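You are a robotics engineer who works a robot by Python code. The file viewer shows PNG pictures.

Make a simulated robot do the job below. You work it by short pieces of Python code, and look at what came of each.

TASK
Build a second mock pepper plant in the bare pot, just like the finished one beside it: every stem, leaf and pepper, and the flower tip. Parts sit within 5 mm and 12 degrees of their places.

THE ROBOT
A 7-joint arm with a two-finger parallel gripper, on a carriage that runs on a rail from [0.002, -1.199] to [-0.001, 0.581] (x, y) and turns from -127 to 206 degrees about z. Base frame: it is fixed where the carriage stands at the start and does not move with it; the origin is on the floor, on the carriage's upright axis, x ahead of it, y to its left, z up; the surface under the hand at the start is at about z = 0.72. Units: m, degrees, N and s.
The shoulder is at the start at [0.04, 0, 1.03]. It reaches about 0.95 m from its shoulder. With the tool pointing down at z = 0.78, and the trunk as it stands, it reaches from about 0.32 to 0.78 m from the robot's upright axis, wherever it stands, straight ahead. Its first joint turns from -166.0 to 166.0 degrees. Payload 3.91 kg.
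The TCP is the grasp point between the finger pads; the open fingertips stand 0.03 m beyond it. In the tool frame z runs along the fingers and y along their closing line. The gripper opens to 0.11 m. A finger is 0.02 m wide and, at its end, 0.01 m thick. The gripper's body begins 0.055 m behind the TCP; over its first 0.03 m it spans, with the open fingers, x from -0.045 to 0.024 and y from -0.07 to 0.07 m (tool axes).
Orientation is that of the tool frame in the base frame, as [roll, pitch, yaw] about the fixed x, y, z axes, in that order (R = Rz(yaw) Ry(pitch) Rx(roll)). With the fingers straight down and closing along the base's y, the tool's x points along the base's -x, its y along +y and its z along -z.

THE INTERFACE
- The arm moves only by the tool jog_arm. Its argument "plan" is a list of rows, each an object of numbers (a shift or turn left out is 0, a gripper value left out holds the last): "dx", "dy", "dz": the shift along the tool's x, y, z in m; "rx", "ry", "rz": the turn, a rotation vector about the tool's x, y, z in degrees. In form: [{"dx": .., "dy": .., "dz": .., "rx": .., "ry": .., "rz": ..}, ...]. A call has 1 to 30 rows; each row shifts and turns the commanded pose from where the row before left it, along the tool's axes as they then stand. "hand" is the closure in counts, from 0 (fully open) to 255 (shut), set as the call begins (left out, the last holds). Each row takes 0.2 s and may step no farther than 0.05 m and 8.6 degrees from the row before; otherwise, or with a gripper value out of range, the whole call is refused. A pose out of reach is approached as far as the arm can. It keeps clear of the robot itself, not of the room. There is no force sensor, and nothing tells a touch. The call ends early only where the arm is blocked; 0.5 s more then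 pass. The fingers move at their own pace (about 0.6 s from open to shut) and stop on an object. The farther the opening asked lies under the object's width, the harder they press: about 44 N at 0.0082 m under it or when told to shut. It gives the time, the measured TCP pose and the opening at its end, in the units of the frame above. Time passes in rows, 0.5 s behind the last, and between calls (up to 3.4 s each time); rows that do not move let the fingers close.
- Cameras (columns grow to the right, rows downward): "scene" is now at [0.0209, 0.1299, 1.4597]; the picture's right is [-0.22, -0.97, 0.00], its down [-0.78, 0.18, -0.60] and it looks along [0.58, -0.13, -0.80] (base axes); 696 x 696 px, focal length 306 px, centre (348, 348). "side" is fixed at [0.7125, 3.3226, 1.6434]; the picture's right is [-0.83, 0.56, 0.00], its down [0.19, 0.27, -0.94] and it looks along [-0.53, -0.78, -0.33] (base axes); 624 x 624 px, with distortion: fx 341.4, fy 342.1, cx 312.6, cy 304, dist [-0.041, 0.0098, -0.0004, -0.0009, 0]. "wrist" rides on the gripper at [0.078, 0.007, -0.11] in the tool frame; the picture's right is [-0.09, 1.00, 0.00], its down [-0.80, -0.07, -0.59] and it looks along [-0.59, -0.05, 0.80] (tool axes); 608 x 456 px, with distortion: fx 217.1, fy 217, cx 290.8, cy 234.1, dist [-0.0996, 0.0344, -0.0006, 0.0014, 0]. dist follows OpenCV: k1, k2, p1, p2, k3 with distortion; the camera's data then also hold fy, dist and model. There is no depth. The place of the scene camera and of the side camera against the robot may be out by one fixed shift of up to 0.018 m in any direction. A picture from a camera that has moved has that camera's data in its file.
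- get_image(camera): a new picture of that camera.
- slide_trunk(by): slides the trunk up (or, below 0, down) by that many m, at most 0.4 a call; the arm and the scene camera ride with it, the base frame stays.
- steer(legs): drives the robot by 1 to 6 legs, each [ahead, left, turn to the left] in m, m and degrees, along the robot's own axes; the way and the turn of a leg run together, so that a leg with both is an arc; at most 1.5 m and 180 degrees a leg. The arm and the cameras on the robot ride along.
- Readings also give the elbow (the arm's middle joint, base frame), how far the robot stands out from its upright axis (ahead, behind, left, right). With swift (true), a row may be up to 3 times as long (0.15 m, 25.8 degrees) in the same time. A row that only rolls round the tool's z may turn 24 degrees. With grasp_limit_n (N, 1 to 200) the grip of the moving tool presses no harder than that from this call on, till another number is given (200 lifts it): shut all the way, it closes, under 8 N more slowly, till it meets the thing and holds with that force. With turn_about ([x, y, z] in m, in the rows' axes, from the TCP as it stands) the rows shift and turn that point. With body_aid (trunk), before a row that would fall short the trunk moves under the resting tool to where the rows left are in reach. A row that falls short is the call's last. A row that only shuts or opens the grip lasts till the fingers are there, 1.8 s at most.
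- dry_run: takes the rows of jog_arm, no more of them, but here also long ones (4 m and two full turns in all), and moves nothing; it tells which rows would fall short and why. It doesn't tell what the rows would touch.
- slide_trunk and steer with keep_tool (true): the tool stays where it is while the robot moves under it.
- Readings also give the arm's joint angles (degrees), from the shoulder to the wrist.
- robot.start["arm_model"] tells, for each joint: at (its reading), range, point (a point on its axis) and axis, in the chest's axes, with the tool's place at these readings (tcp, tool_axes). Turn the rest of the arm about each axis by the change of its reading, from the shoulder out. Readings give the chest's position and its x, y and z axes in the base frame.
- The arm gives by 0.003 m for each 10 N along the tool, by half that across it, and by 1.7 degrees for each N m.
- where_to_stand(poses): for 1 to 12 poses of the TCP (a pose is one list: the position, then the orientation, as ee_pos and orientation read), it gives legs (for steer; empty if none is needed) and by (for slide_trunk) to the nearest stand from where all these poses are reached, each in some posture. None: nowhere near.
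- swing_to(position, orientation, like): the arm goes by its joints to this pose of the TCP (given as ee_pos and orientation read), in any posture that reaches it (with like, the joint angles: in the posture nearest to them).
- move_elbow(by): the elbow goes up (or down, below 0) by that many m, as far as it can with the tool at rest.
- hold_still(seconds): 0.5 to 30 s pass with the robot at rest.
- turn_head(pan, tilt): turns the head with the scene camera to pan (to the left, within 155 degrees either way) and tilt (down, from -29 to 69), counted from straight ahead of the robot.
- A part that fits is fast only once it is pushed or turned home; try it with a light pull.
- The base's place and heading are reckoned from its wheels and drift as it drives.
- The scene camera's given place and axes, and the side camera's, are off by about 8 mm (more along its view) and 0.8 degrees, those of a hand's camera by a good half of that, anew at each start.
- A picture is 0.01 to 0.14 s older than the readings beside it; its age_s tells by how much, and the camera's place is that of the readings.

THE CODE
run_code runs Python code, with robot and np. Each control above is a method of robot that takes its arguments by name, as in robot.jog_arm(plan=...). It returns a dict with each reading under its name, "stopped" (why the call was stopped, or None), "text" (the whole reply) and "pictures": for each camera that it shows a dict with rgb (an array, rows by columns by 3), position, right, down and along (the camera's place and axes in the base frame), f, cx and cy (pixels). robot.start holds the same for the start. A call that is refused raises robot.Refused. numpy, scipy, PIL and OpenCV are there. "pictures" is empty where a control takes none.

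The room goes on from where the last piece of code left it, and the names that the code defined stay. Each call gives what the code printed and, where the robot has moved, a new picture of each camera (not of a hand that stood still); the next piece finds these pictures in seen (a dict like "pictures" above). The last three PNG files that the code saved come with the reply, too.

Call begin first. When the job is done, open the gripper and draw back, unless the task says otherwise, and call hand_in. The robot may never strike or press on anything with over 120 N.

Request:
begin()

```text
The code runs in /workdir/runs/start0.
clock: 0.0
ee_pos: [0.4742, -0.0295, 1.0024]
orientation: [-180.0, 0.0, -180.0]
gripper_width: 0.1099
joint angles: [2.5, 13.3, -1.7, 113.2, 0.5, 53.5, -4.5]
elbow: [0.1634, -0.008, 1.3917]
trunk travel left (down, up): [-0.475, 0.115]
robot x, y, heading: [-0.0003, 0.0011, 0.3]
stands out: [0.523, 0.209, 0.791, 1.409]
chest position: [0.0011, 0.0005, 1.0297]
chest axes: [[1.0, 0.0, 0.0], [0.0, 1.0, 0.0], [0.0, 0.0, 1.0]]
head pan, tilt: [-12.8, 53.5]
at 0 s; pictures: scene, wrist, side
```

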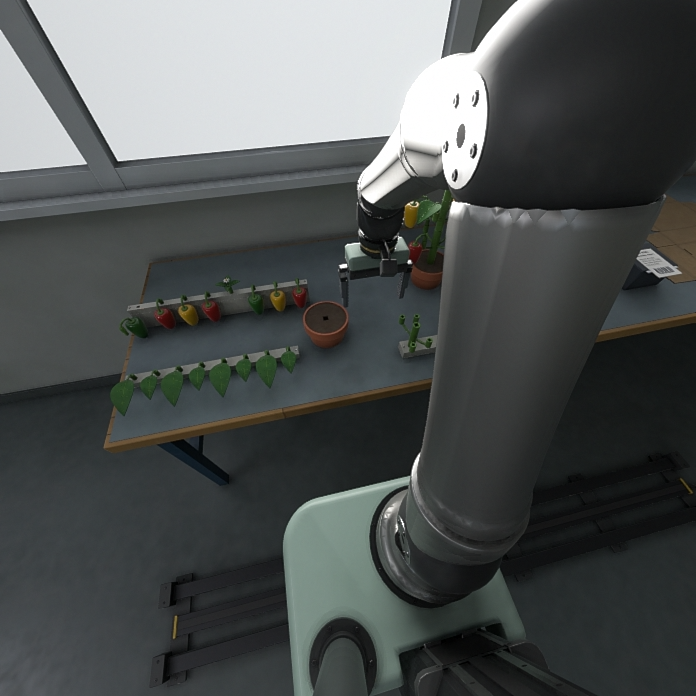

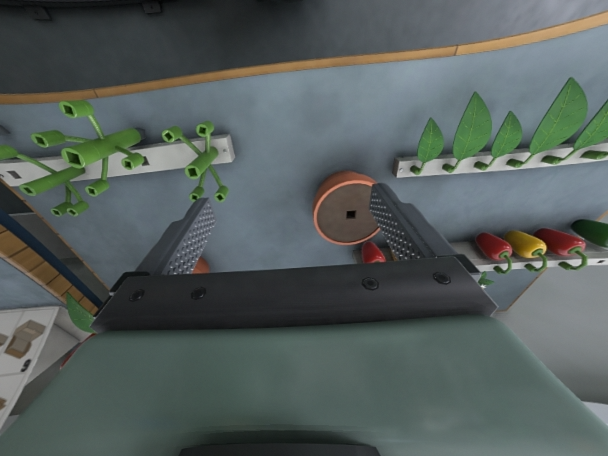

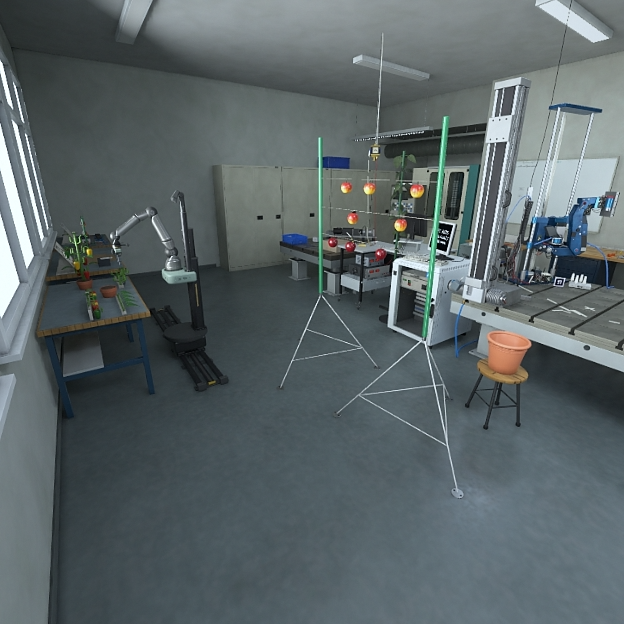

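```python
import numpy as np, cv2, time
from PIL import Image
print(robot.start.keys())
for k,v in robot.start.items():
    if k!='pictures': print(k, v)
for c,p in robot.start['pictures'].items():
    print(c, {k:(v if k!='rgb' else v.shape) for k,v in p.items()})
def crop(p,x0,y0,x1,y1,s,name):
    im=p['rgb'] if isinstance(p,dict) else p
    Image.fromarray(im[y0:y1,x0:x1]).resize((int((x1-x0)*s),int((y1-y0)*s)),Image.BICUBIC).save(name)
crop(robot.start['pictures']['scene'],100,170,480,450,3,'a.png')
crop(robot.start['pictures']['wrist'],0,0,608,456,2,'b.png')
crop(robot.start['pictures']['side'],30,180,230,400,4,'c.png')
```

```text
dict_keys(['stopped', 'text', 'clock', 'ee_pos', 'orientation', 'gripper_width', 'joint angles', 'elbow', 'trunk travel left (down, up)', 'robot x, y, heading', 'stands out', 'chest position', 'chest axes', 'head pan, tilt', 'pictures', 'arm_model'])
stopped None
text clock: 0.0
ee_pos: [0.4742, -0.0295, 1.0024]
orientation: [-180.0, 0.0, -180.0]
gripper_width: 0.1099
joint angles: [2.5, 13.3, -1.7, 113.2, 0.5, 53.5, -4.5]
elbow: [0.1634, -0.008, 1.3917]
trunk travel left (down, up): [-0.475, 0.115]
robot x, y, heading: [-0.0003, 0.0011, 0.3]
stands out: [0.523, 0.209, 0.791, 1.409]
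chest position: [0.0011, 0.0005, 1.0297]
chest axes: [[1.0, 0.0, 0.0], [0.0, 1.0, 0.0], [0.0, 0.0, 1.0]]
head pan, tilt: [-12.8, 53.5]
clock 0.0
ee_pos [0.4742, -0.0295, 1.0024]
orientation [-180.0, 0.0, -180.0]
gripper_width 0.1099
joint angles [2.5, 13.3, -1.7, 113.2, 0.5, 53.5, -4.5]
elbow [0.1634, -0.008, 1.3917]
trunk travel left (down, up) [-0.475, 0.115]
robot x, y, heading [-0.0003, 0.0011, 0.3]
stands out [0.523, 0.209, 0.791, 1.409]
chest position [0.0011, 0.0005, 1.0297]
chest axes [[1.0, 0.0, 0.0], [0.0, 1.0, 0.0], [0.0, 0.0, 1.0]]
head pan, tilt [-12.8, 53.5]
arm_model {'at': [2.54, 13.33, -1.68, 113.15, 0.48, 53.52, -4.46], 'range': [[-164.0, 164.0], [-84.0, 118.0], [-147.0, 147.0], [2.0, 147.0], [-164.0, 164.0], [-115.0, 115.0], [-172.0, 172.0]], 'point': [[0.04, 0.0, -0.16], [0.04, 0.0, 0.0], [0.0663, -0.0012, 0.1109], [0.1642, -0.0066, 0.3611], [0.279, -0.0152, 0.323], [0.4752, -0.0305, 0.1774], [0.4752, -0.0305, 0.1074]], 'axis': [[0.0, 0.0, -1.0], [0.0442, 0.999, 0.0], [0.2303, -0.0102, 0.9731], [0.0727, 0.9973, -0.0068], [0.8017, -0.0625, -0.5945], [0.0777, 0.997, 0.0], [0.0001, 0.0, -1.0]], 'slides': [False, False, False, False, False, False, False], 'tcp': [0.4753, -0.0305, -0.0276], 'tool_axes': [[-1.0, -0.0001, -0.0001], [-0.0001, 1.0, 0.0], [0.0001, 0.0, -1.0]]}
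scene {'position': array([0.0209, 0.1299, 1.4597]), 'right': array([-0.222, -0.975,  0.   ]), 'down': array([-0.7835,  0.1784, -0.5953]), 'along': array([ 0.5804, -0.1322, -0.8035]), 'f': 306.0, 'cx': 348.0, 'cy': 348.0, 'age_s': 0.028, 'rgb': (696, 696, 3)}
wrist {'position': array([ 0.397 , -0.0239,  1.1125]), 'right': array([0.0895, 0.996 , 0.001 ]), 'down': array([ 0.8007, -0.0726,  0.5946]), 'along': array([ 0.5923, -0.0525, -0.804 ]), 'f': 217.1, 'cx': 290.8, 'cy': 234.1, 'fy': 217.0, 'dist': array([-0.0996,  0.0344, -0.0006,  0.0014,  0.    ]), 'model': 'radial', 'age_s': 0.019, 'rgb': (456, 608, 3)}
side {'position': array([0.7125, 3.3226, 1.6434]), 'right': array([-0.8287,  0.5596,  0.    ]), 'down': array([ 0.1853,  0.2744, -0.9436]), 'along': array([-0.5281, -0.782 , -0.3311]), 'f': 341.4, 'cx': 312.6, 'cy': 304.0, 'fy': 342.1, 'dist': array([-0.041 ,  0.0098, -0.0004, -0.0009,  0.    ]), 'model': 'radial', 'age_s': 0.025, 'rgb': (624, 624, 3)}
at 0 s; pictures: a.png, b.png, c.png
```

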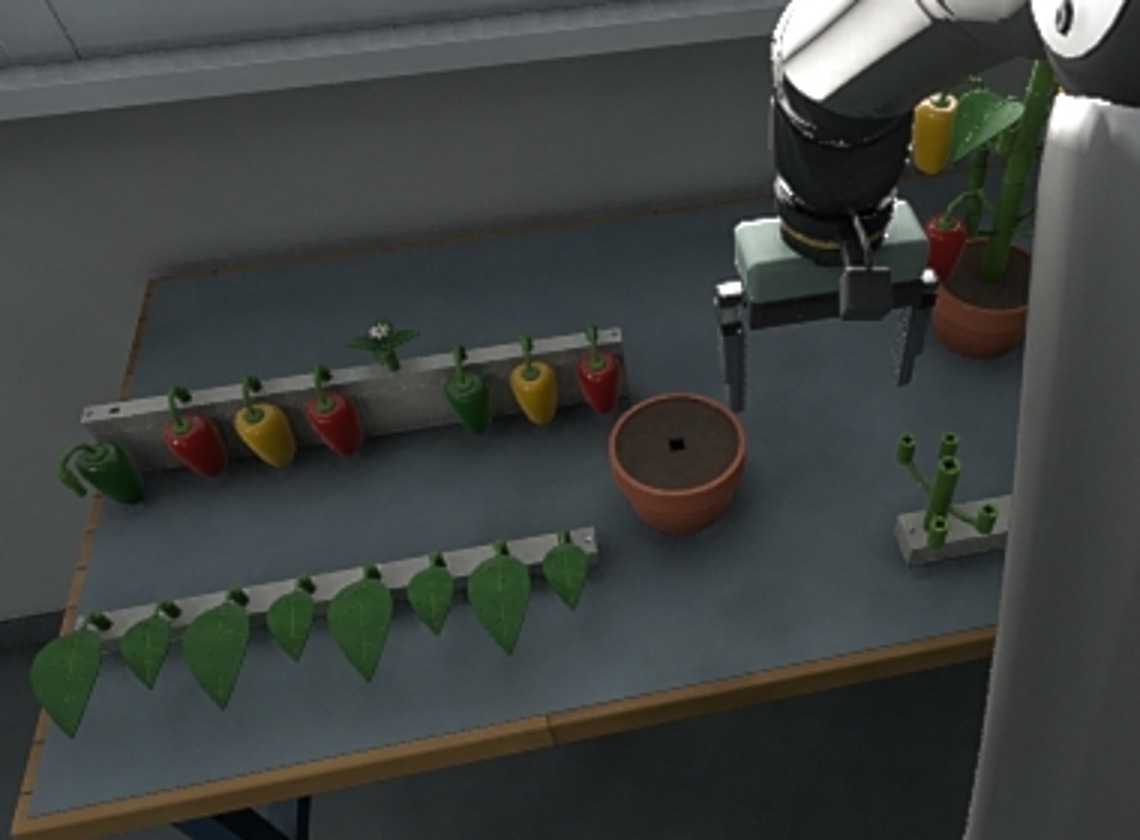

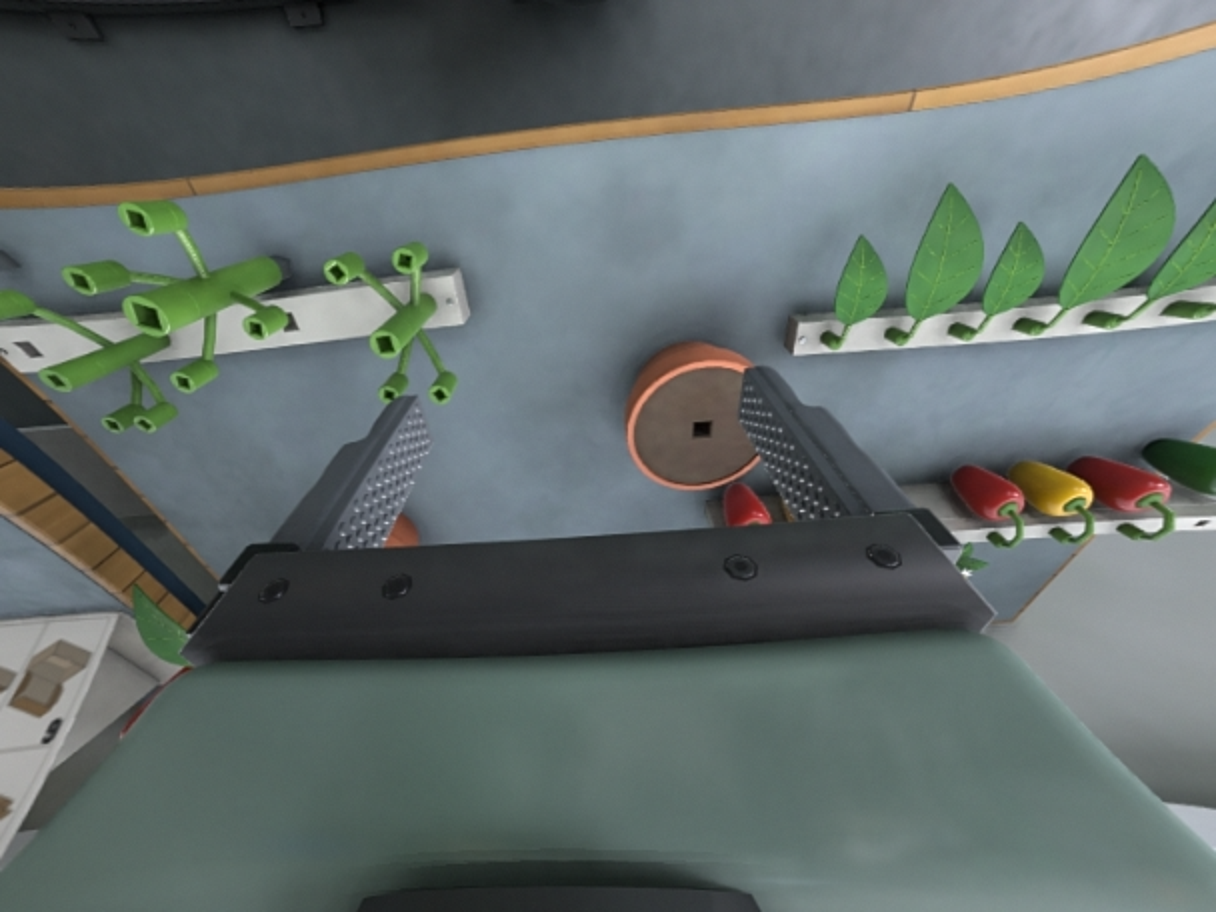

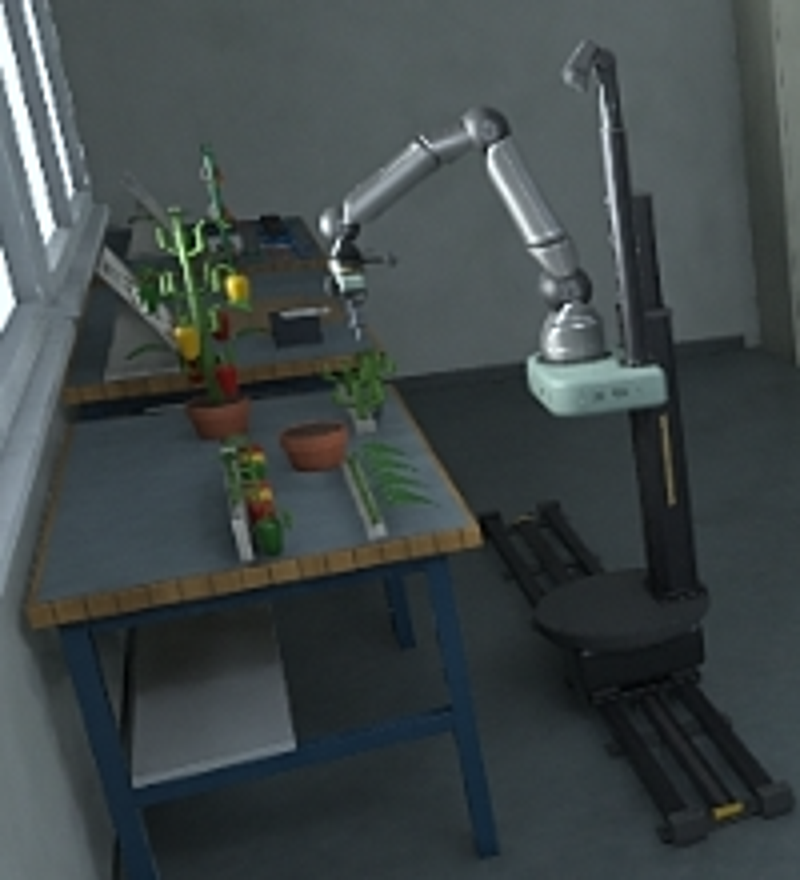

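```python
from scipy.spatial.transform import Rotation as Rot
from scipy.optimize import least_squares
import pickle, os
np.set_printoptions(precision=4,suppress=True,linewidth=160)
def Rof(o): return Rot.from_euler('xyz',o,degrees=True).as_matrix()
def eul(R): return Rot.from_matrix(R).as_euler('xyz',degrees=True)
def K_of(p): return np.array([[p['f'],0,p['cx']],[0,p.get('fy',p['f']),p['cy']],[0,0,1.]])
def D_of(p): return np.array(p.get('dist',np.zeros(5)),float)
def Rc_of(p):
    M=np.array([p['right'],p['down'],p['along']],float).T
    u,s,vt=np.linalg.svd(M); return u@vt
def ray(p,uv):
    n=cv2.undistortPointsIter(np.array([[uv]],float),K_of(p),D_of(p),None,None,(3,100,1e-9))[0,0]
    d=Rc_of(p)@np.array([n[0],n[1],1.]); return np.array(p['position'],float),d/np.linalg.norm(d)
def onz(p,uv,z):
    o,d=ray(p,uv); return o+d*(z-o[2])/d[2]
def proj(p,X):
    X=np.atleast_2d(np.array(X,float)); Xc=(X-p['position'])@Rc_of(p)
    x=Xc[:,0]/Xc[:,2]; y=Xc[:,1]/Xc[:,2]; k1,k2,p1,p2,k3=D_of(p); r2=x*x+y*y
    f=1+k1*r2+k2*r2**2+k3*r2**3
    xd=x*f+2*p1*x*y+p2*(r2+2*x*x); yd=y*f+p1*(r2+2*y*y)+2*p2*x*y
    return np.stack([p['f']*xd+p['cx'],p.get('fy',p['f'])*yd+p['cy']],1)
def tri(obs):
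    A=np.zeros((3,3));b=np.zeros(3)
    for p,uv in obs:
        o,d=ray(p,uv); M=np.eye(3)-np.outer(d,d); A+=M; b+=M@o
    X=np.linalg.solve(A,b)
    return X,[np.round(proj(p,X)[0]-uv,1).tolist() for p,uv in obs]
S0=robot.start['pictures']['scene'];W0=robot.start['pictures']['wrist'];D0=robot.start['pictures']['side']
print('pot hole',tri([(S0,(100+676/3,170+444/3)),(W0,(351,214.5))]))
for n,uv in dict(tableFL=(108,442),tableBL=(151,264),model=(428,275),stemrackL=(402,354),leafrackR=(298,357),peprackR=(309,302),peprackL=(135,325)).items(): print(n,onz(S0,uv,0.72))
print('modelsoil',onz(S0,(431,263),0.79))
print('top stem A', tri([(S0,(100+949/3,170+465/3)),(W0,(384/2,344/2))]))
```

```text
pot hole (array([0.5906, 0.0602, 0.8197]), [[1.7, 2.1], [2.6, 3.9]])
tableFL [0.4063 0.6454 0.72  ]
tableBL [1.1053 0.6459 0.72  ]
model [ 0.814  -0.3505  0.72  ]
stemrackL [ 0.4981 -0.143   0.72  ]
leafrackR [0.5557 0.1591 0.72  ]
peprackR [0.7735 0.0939 0.72  ]
peprackL [0.7948 0.6496 0.72  ]
modelsoil [ 0.7952 -0.3384  0.79  ]
top stem A (array([ 0.4735, -0.1468,  0.8761]), [[-0.9, 0.5], [-2.1, 0.7]])
at 0 s; pictures: none, as the robot has not moved
```

```python
ST={'r':robot.start}
LOG=[]
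def upd(r):
    if 'ee_pos' in r: ST['r']=r
    return r
def cur():
    r=ST['r']; return np.array(r['ee_pos'],float),Rof(r['orientation'])
def rows_to(p0,R0,p1,R1,step=0.04,astep=7.5,n=None):
    dp=np.array(p1)-p0; rv=Rot.from_matrix(R0.T@R1).as_rotvec()
    if n is None: n=int(max(1,np.ceil(np.linalg.norm(dp)/step-1e-9),np.ceil(np.degrees(np.linalg.norm(rv))/astep-1e-9)))
    rows=[];R=R0.copy()
    for i in range(n):
        d=R.T@dp/n; w=np.degrees(rv/n)
        rows.append(dict(dx=float(d[0]),dy=float(d[1]),dz=float(d[2]),rx=float(w[0]),ry=float(w[1]),rz=float(w[2])))
        R=R@Rot.from_rotvec(rv/n).as_matrix()
    return rows
def show(r=None):
    r=r or ST['r']
    print('t',r['clock'],'pos',r['ee_pos'],'ori',r['orientation'],'w',r['gripper_width'],'q',r['joint angles'],'base',r['robot x, y, heading'],'chestz',r['chest position'][2],'stopped',r['stopped'])
def goto(p1,R1=None,step=0.04,astep=7.5,verbose=True,**kw):
    p0,R0=cur()
    if R1 is None: R1=R0
    rows=rows_to(p0,R0,p1,R1,step,astep)
    for i in range(0,len(rows),30):
        r=upd(robot.jog_arm(plan=rows[i:i+30],**kw))
        if r['stopped']: print('STOPPED',r['stopped']); break
    if verbose: show(r)
    return r
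def dry(p1,R1=None):
    p0,R0=cur()
    if R1 is None: R1=R0
    rows=rows_to(p0,R0,p1,R1,n=10)
    return robot.dry_run(plan=rows)['text']
PICS={}
def snap(name,cam='wrist'):
    r=robot.get_image(camera=cam); p=dict(r['pictures'][cam]); upd(r)
    p['ee']=np.array(ST['r']['ee_pos']);p['ori']=np.array(ST['r']['orientation']);p['base']=np.array(ST['r']['robot x, y, heading']);p['cam']=cam;p['w']=ST['r']['gripper_width']
    PICS[name]=p
    os.makedirs('pics',exist_ok=True); pickle.dump(p,open(f'pics/{name}.pkl','wb'))
    return p
r=goto([0.42,-0.03,1.17])
print(r['text'])
print(r['pictures'].keys())
rr=robot.get_image(camera='wrist'); print(rr['text']); print(rr.keys())
```

```text
t 1.5 pos [0.4212, -0.0316, 1.1681] ori [-180.0, 0.1, -180.0] w 0.1099 q [2.6, -2.4, -1.9, 104.3, -0.1, 78.0, -4.5] base [-0.0003, 0.0011, 0.3] chestz 1.0297 stopped None
clock: 1.5
ee_pos: [0.4212, -0.0316, 1.1681]
orientation: [-180.0, 0.1, -180.0]
gripper_width: 0.1099
joint angles: [2.6, -2.4, -1.9, 104.3, -0.1, 78.0, -4.5]
elbow: [0.0601, -0.0004, 1.4108]
joints allow a turn about the tool's z of: [170.0, -160.0]
trunk travel left (down, up): [-0.475, 0.115]
robot x, y, heading: [-0.0003, 0.0011, 0.3]
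stands out: [0.466, 0.209, 0.791, 1.409]
chest position: [0.0012, 0.0005, 1.0297]
chest axes: [[1.0, 0.0, -0.0001], [0.0, 1.0, 0.0], [0.0001, 0.0, 1.0]]
head pan, tilt: [-12.8, 53.5]
dict_keys([])
taken
dict_keys(['stopped', 'text', 'taken', 'pictures'])
at 2 s; pictures: scene, wrist, side
```

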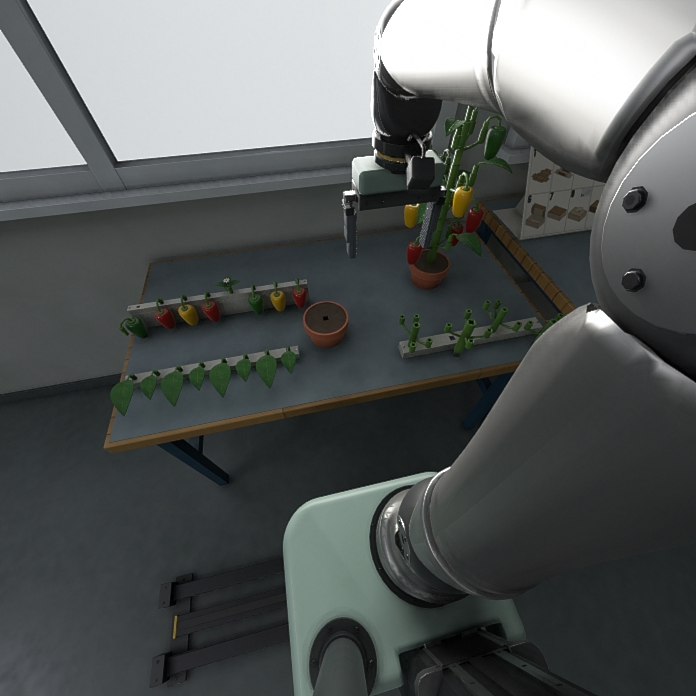

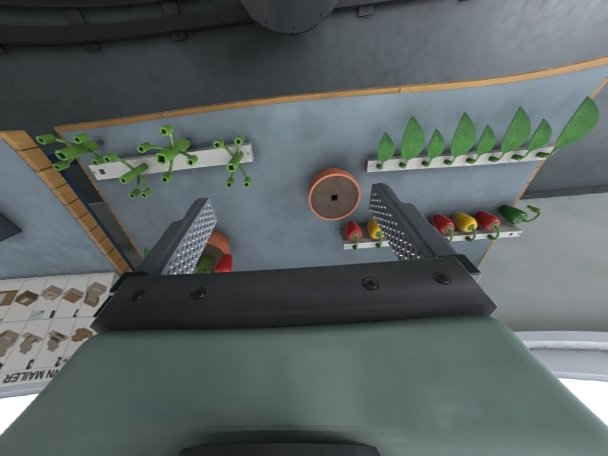

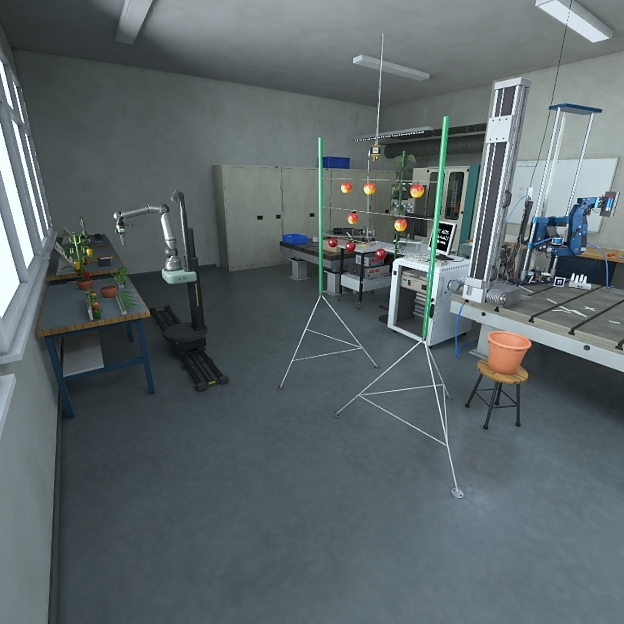

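```python
s=snap('s1','scene'); w=snap('w1')
crop(s,380,90,580,380,4,'a.png'); crop(w,20,100,280,230,5,'b.png')
```

```text
at 2 s; pictures: a.png, b.png
```

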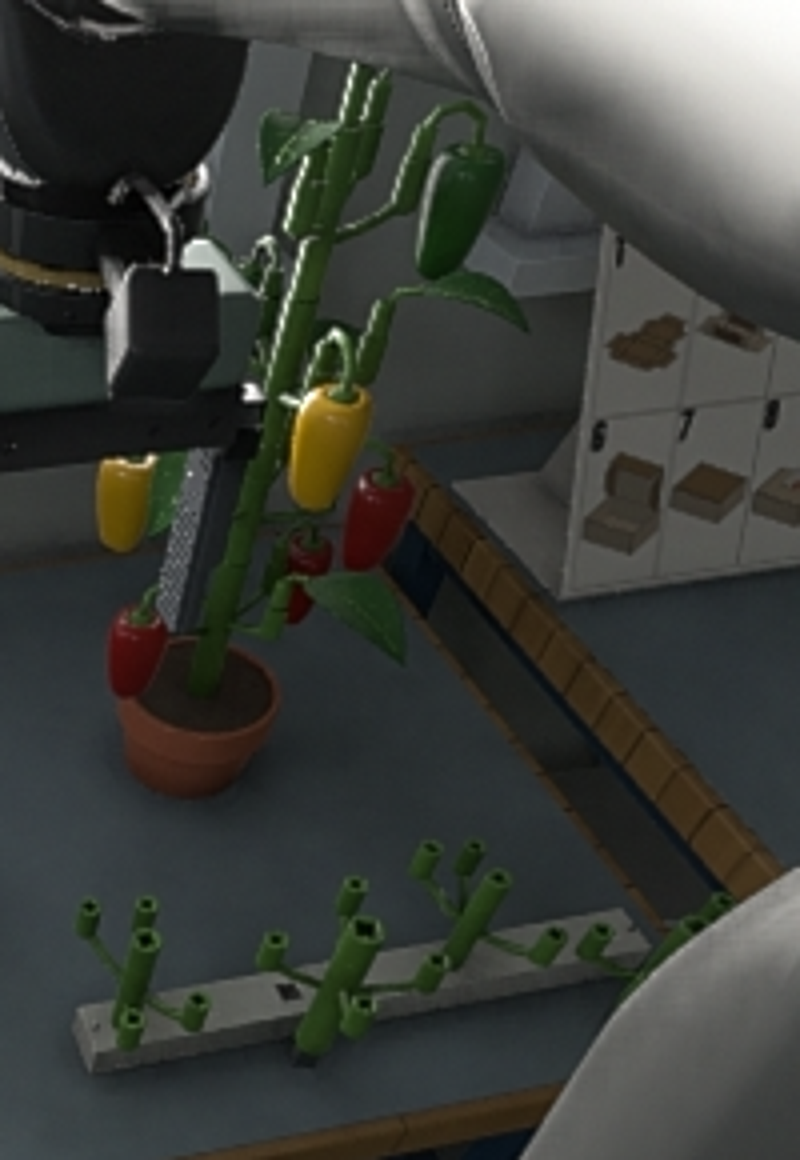

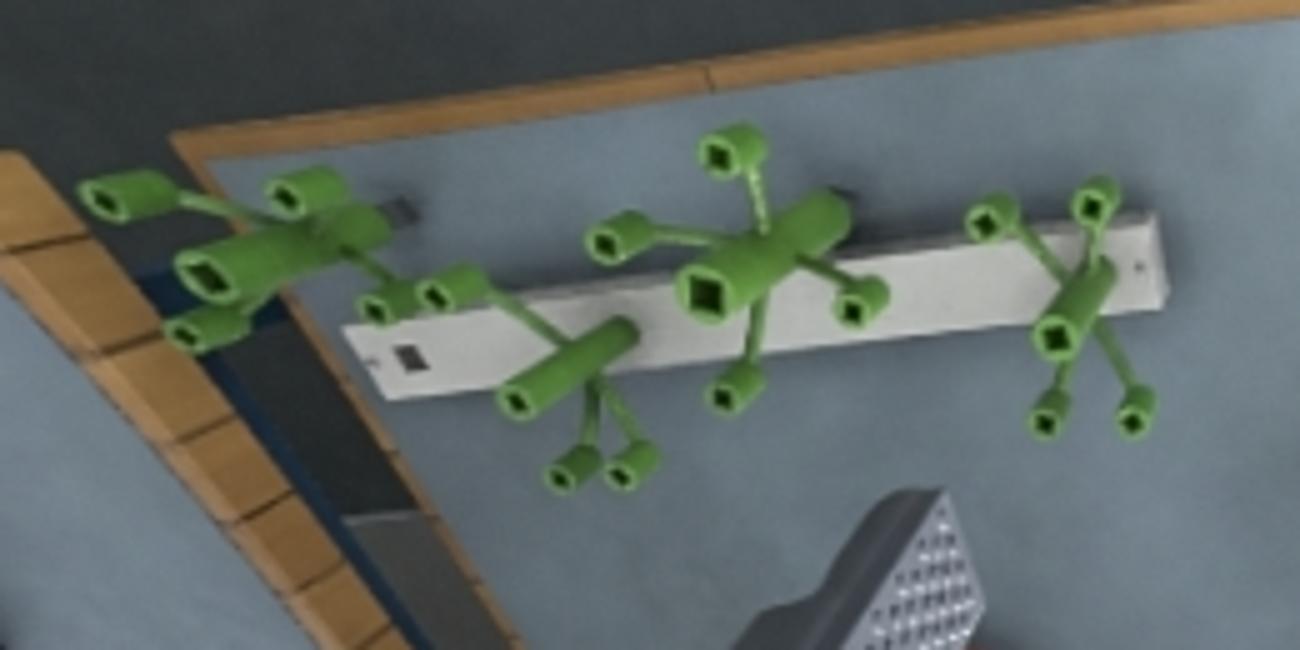

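```python
# nominal hand-eye from start data
p0,R0=np.array(robot.start['ee_pos']),Rof(robot.start['orientation'])
RTC0=R0.T@Rc_of(W0); TTC0=R0.T@(W0['position']-p0); print(RTC0,TTC0)
w=PICS['w1']; R1=Rof(w['ori']); print(R1.T@Rc_of(w),R1.T@(w['position']-w['ee']))
def toolR(az,tilt,roll=0):
    # tool z points to azimuth az, tilted 'tilt' deg from straight down; roll 0: camera on the near/lower side
    Rd=np.array([[-1,0,0],[0,1,0],[0,0,-1.]])
    return Rot.from_euler('z',az,degrees=True).as_matrix()@Rot.from_euler('y',-tilt,degrees=True).as_matrix()@Rd@Rot.from_euler('z',roll,degrees=True).as_matrix()
print(toolR(0,90))
def view_pose(target,az,elev,dist,off=18,roll=0):
    # camera looks toward azimuth az, 'elev' deg below the horizontal; target appears 'off' deg from tool z towards -x
    d=np.array([np.cos(np.radians(az))*np.cos(np.radians(elev)),np.sin(np.radians(az))*np.cos(np.radians(elev)),-np.sin(np.radians(elev))])
    R=toolR(az,90-elev,roll)@Rot.from_euler('y',off,degrees=True).as_matrix()
    c=np.array(target)-d*dist
    return c-R@TTC0,R
MP=np.array([0.795,-0.338])
print(tri([(PICS['s1'],(380+205/4,90+695/4)),(D0,(30+218/4,180+402/4))]))
print('top',tri([(PICS['s1'],(380+360/4,90+70/4)),(D0,(30+178/4,180+225/4))]))
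for az in (-25,-55,-80):
  for z,el in ((1.2,10),(0.95,15)):
    p,R=view_pose([*MP,z],az,el,0.45)
    print(az,z,p,R[:,2],dry(p,R))
```

```text
[[-0.0895 -0.8007 -0.5923]
 [ 0.996  -0.0726 -0.0525]
 [-0.001  -0.5946  0.804 ]] [ 0.0772  0.0056 -0.1101]
[[-0.0864 -0.8011 -0.5922]
 [ 0.9963 -0.0699 -0.0508]
 [-0.0007 -0.5944  0.8042]] [ 0.0777  0.0077 -0.1095]
[[-0.  0.  1.]
 [ 0.  1.  0.]
 [-1.  0. -0.]]
(array([ 0.7731, -0.3251,  0.8165]), [[0.3, -2.6], [0.8, 0.6]])
top (array([ 0.78  , -0.3232,  1.2282]), [[-0.2, 0.8], [-0.1, -0.1]])
-25 1.2 [ 0.5119 -0.2122  1.2946] [ 0.8002 -0.3731 -0.4695] every row is in reach
-25 0.95 [ 0.5205 -0.2162  1.0712] [ 0.7601 -0.3544 -0.5446] every row is in reach
-55 1.2 [ 0.6128 -0.0875  1.2946] [ 0.5064 -0.7233 -0.4695] every row is in reach
-55 0.95 [ 0.6182 -0.0952  1.0712] [ 0.481  -0.687  -0.5446] every row is in reach
-80 1.2 [ 0.7357 -0.034   1.2946] [ 0.1533 -0.8695 -0.4695] would fall short: row 10 (row 10: the arm is stretched; short by 0.024 m and 7.0 degrees; the last pose is in reach with the trunk moved by 0.1 m; with body_aid the robot looks for a place from which the rows are in reach)
-80 0.95 [ 0.7373 -0.0433  1.0712] [ 0.1456 -0.8259 -0.5446] every row is in reach
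at 2 s; pictures: scene, wrist, side
```

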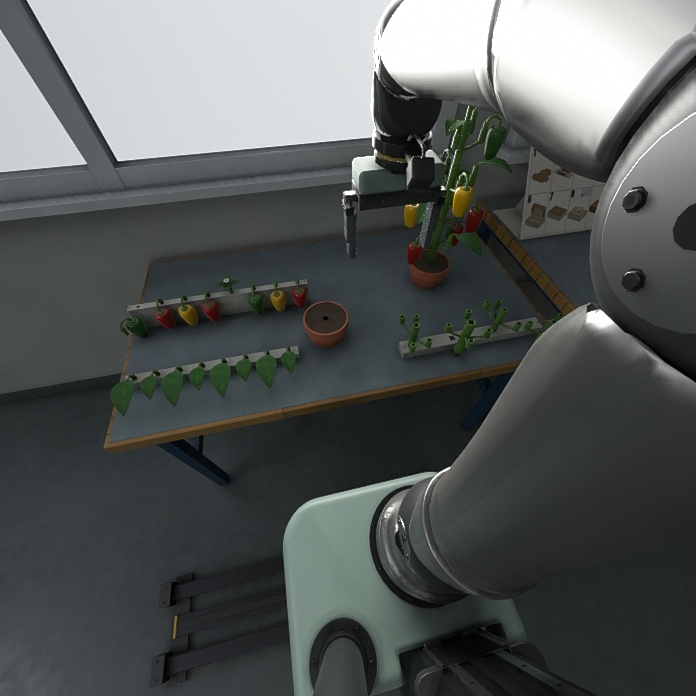

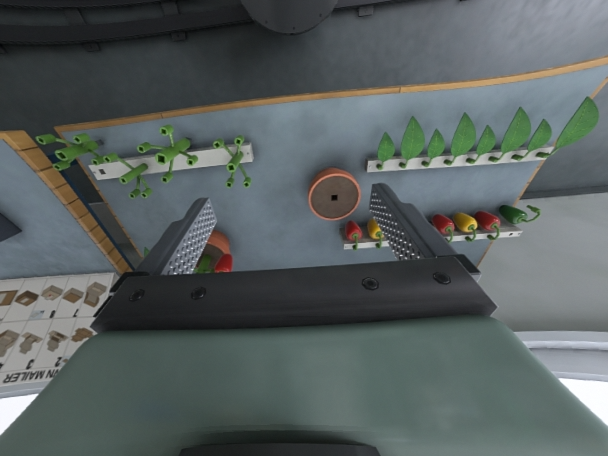

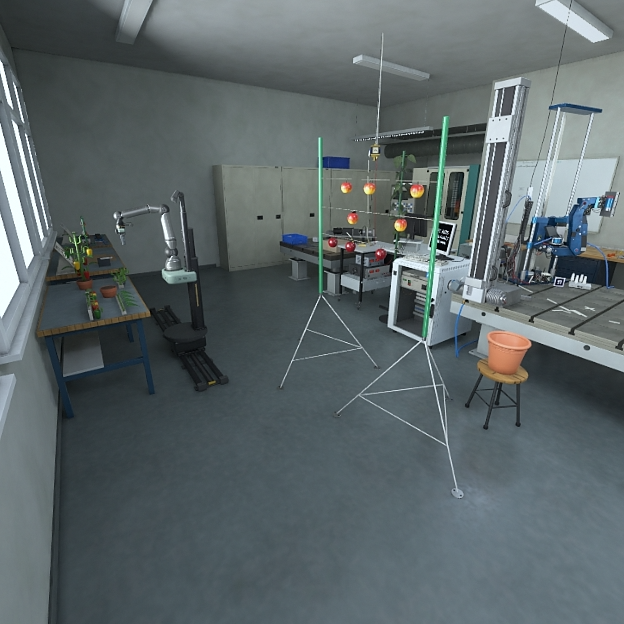

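```python
MP=np.array([0.78,-0.325])
def flip(p,x0,y0,x1,y1,s,name):
    im=p['rgb'][y0:y1,x0:x1][::-1,::-1]
    Image.fromarray(np.ascontiguousarray(im)).resize((int((x1-x0)*s),int((y1-y0)*s)),Image.BICUBIC).save(name)
_snap=snap
def snap(name,cam='wrist'):
    p=_snap(name,cam); p['q']=np.array(ST['r']['joint angles']); p['chest']=np.array(ST['r']['chest position']); p['chestax']=np.array(ST['r']['chest axes'])
    pickle.dump(p,open(f'pics/{name}.pkl','wb')); return p
p,R=view_pose([*MP,1.15],-25,10,0.45)
goto(p,R)
w=snap('m1'); flip(w,140,0,460,270,3.5,'a.png')
p,R=view_pose([*MP,0.95],-25,15,0.45)
goto(p,R)
w=snap('m2'); flip(w,140,0,460,270,3.5,'b.png')
```

```text
t 3.8 pos [0.4972, -0.1981, 1.2469] ori [179.6, 61.8, 154.8] w 0.1099 q [17.9, -11.4, -4.1, 117.9, -13.9, 12.0, 14.5] base [-0.0003, 0.0011, 0.3] chestz 1.0297 stopped None
t 5.4 pos [0.5033, -0.2065, 1.0688] ori [-179.3, 57.1, 155.4] w 0.1099 q [72.6, 3.7, 50.8, 132.4, 20.8, -12.7, -21.3] base [-0.0003, 0.0011, 0.3] chestz 1.0293 stopped None
at 5 s; pictures: scene, wrist, side, a.png, b.png
```

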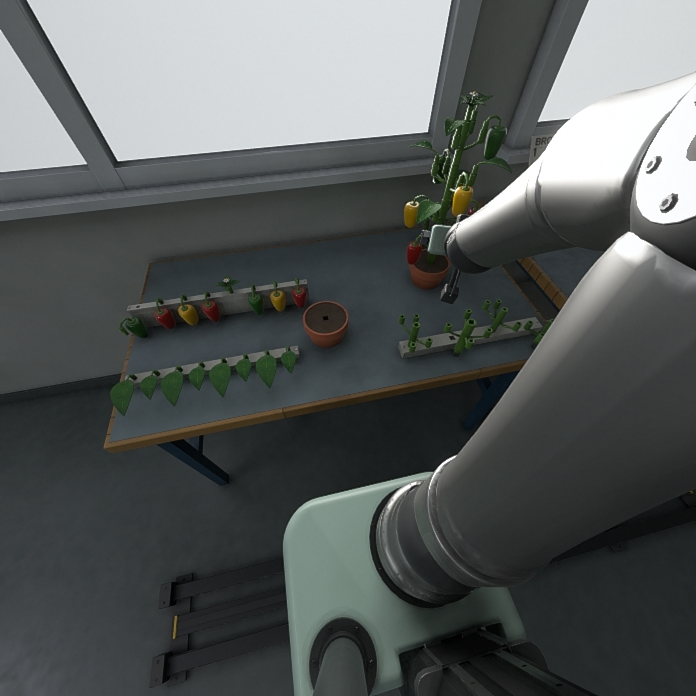

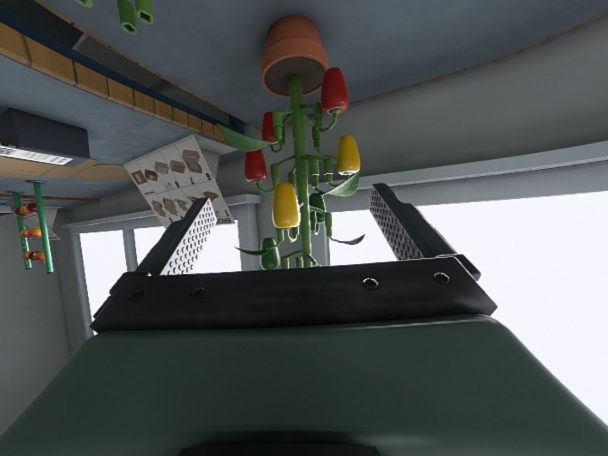

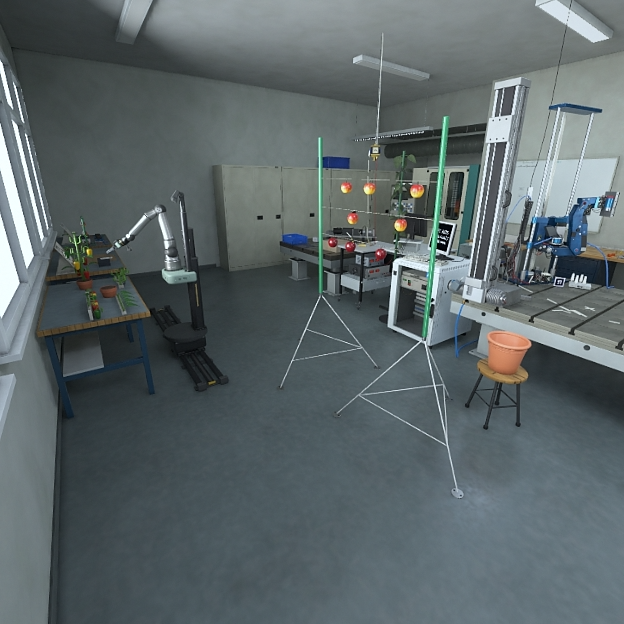

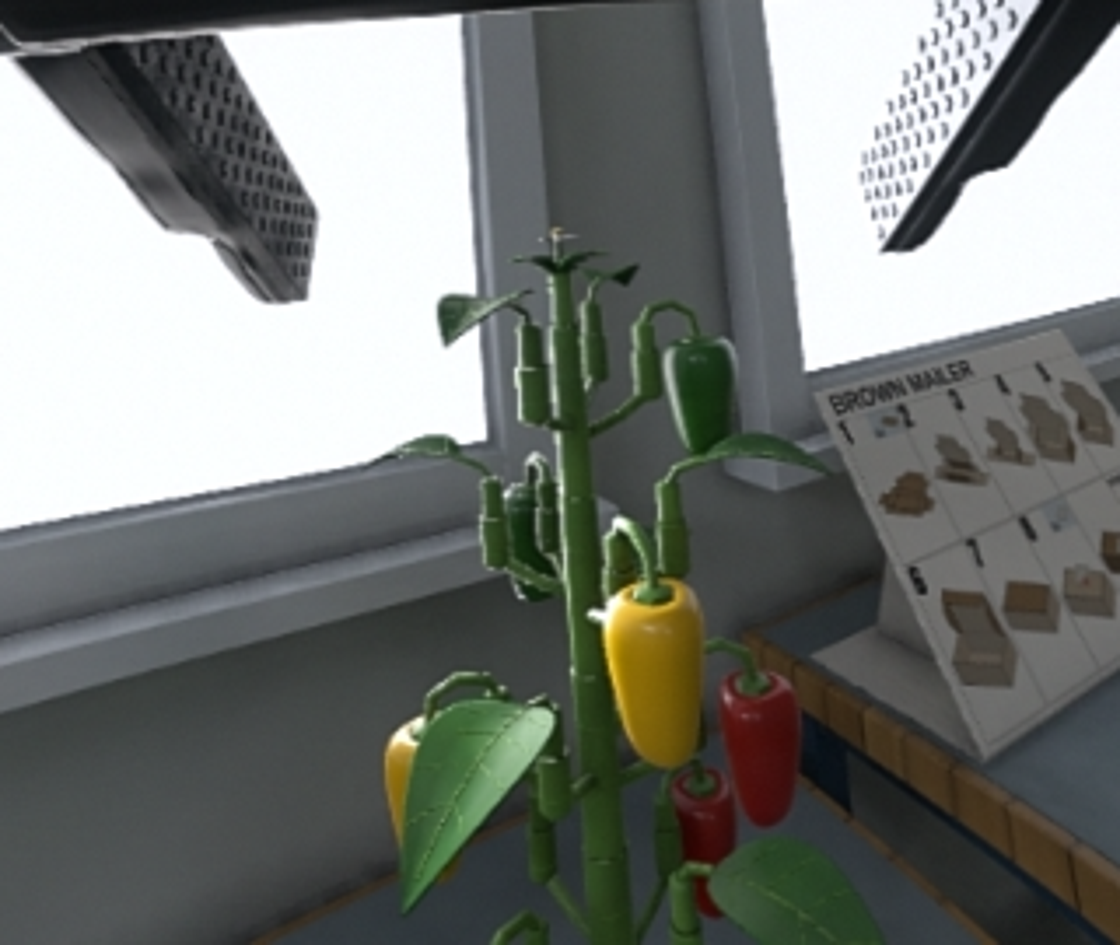

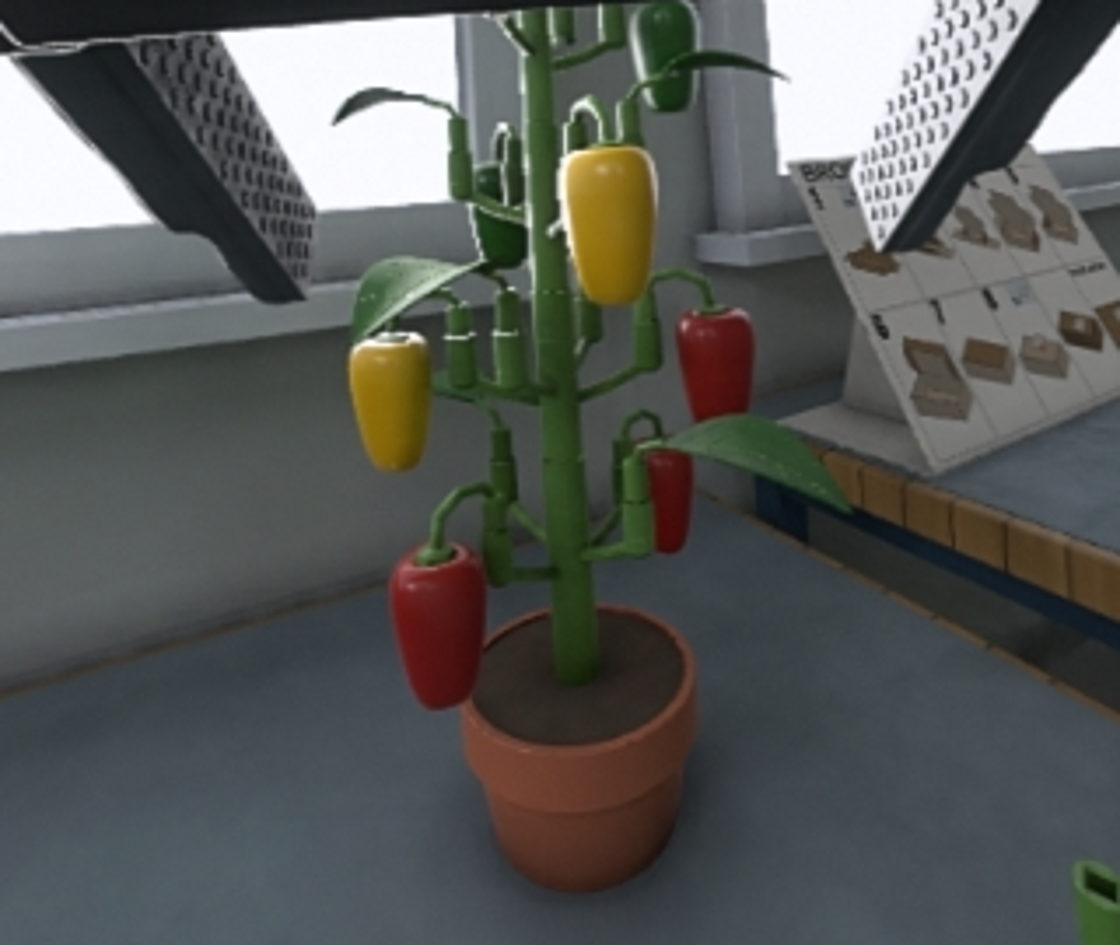

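```python
s=snap('s2','scene'); crop(s,380,80,540,300,5,'c.png')
p,R=view_pose([*MP,0.97],-60,18,0.45)
goto(p,R)
w=snap('m3'); flip(w,140,0,460,270,3.5,'a.png')
p,R=view_pose([*MP,1.13],-60,12,0.45)
goto(p,R)
w=snap('m4'); flip(w,140,0,460,270,3.5,'b.png')
```

```text
t 7.1 pos [0.6304, -0.0702, 1.1082] ori [-179.8, 53.8, 120.0] w 0.1099 q [23.1, 27.4, 41.8, 96.2, 101.9, -71.0, -71.6] base [-0.0003, 0.0011, 0.3] chestz 1.0295 stopped None
t 8.2 pos [0.6213, -0.062, 1.2364] ori [179.2, 60.0, 119.6] w 0.1099 q [22.0, 19.8, 42.6, 87.4, 104.8, -76.5, -83.4] base [-0.0003, 0.0011, 0.3] chestz 1.0295 stopped None
at 8 s; pictures: scene, wrist, side, c.png, a.png, b.png
```

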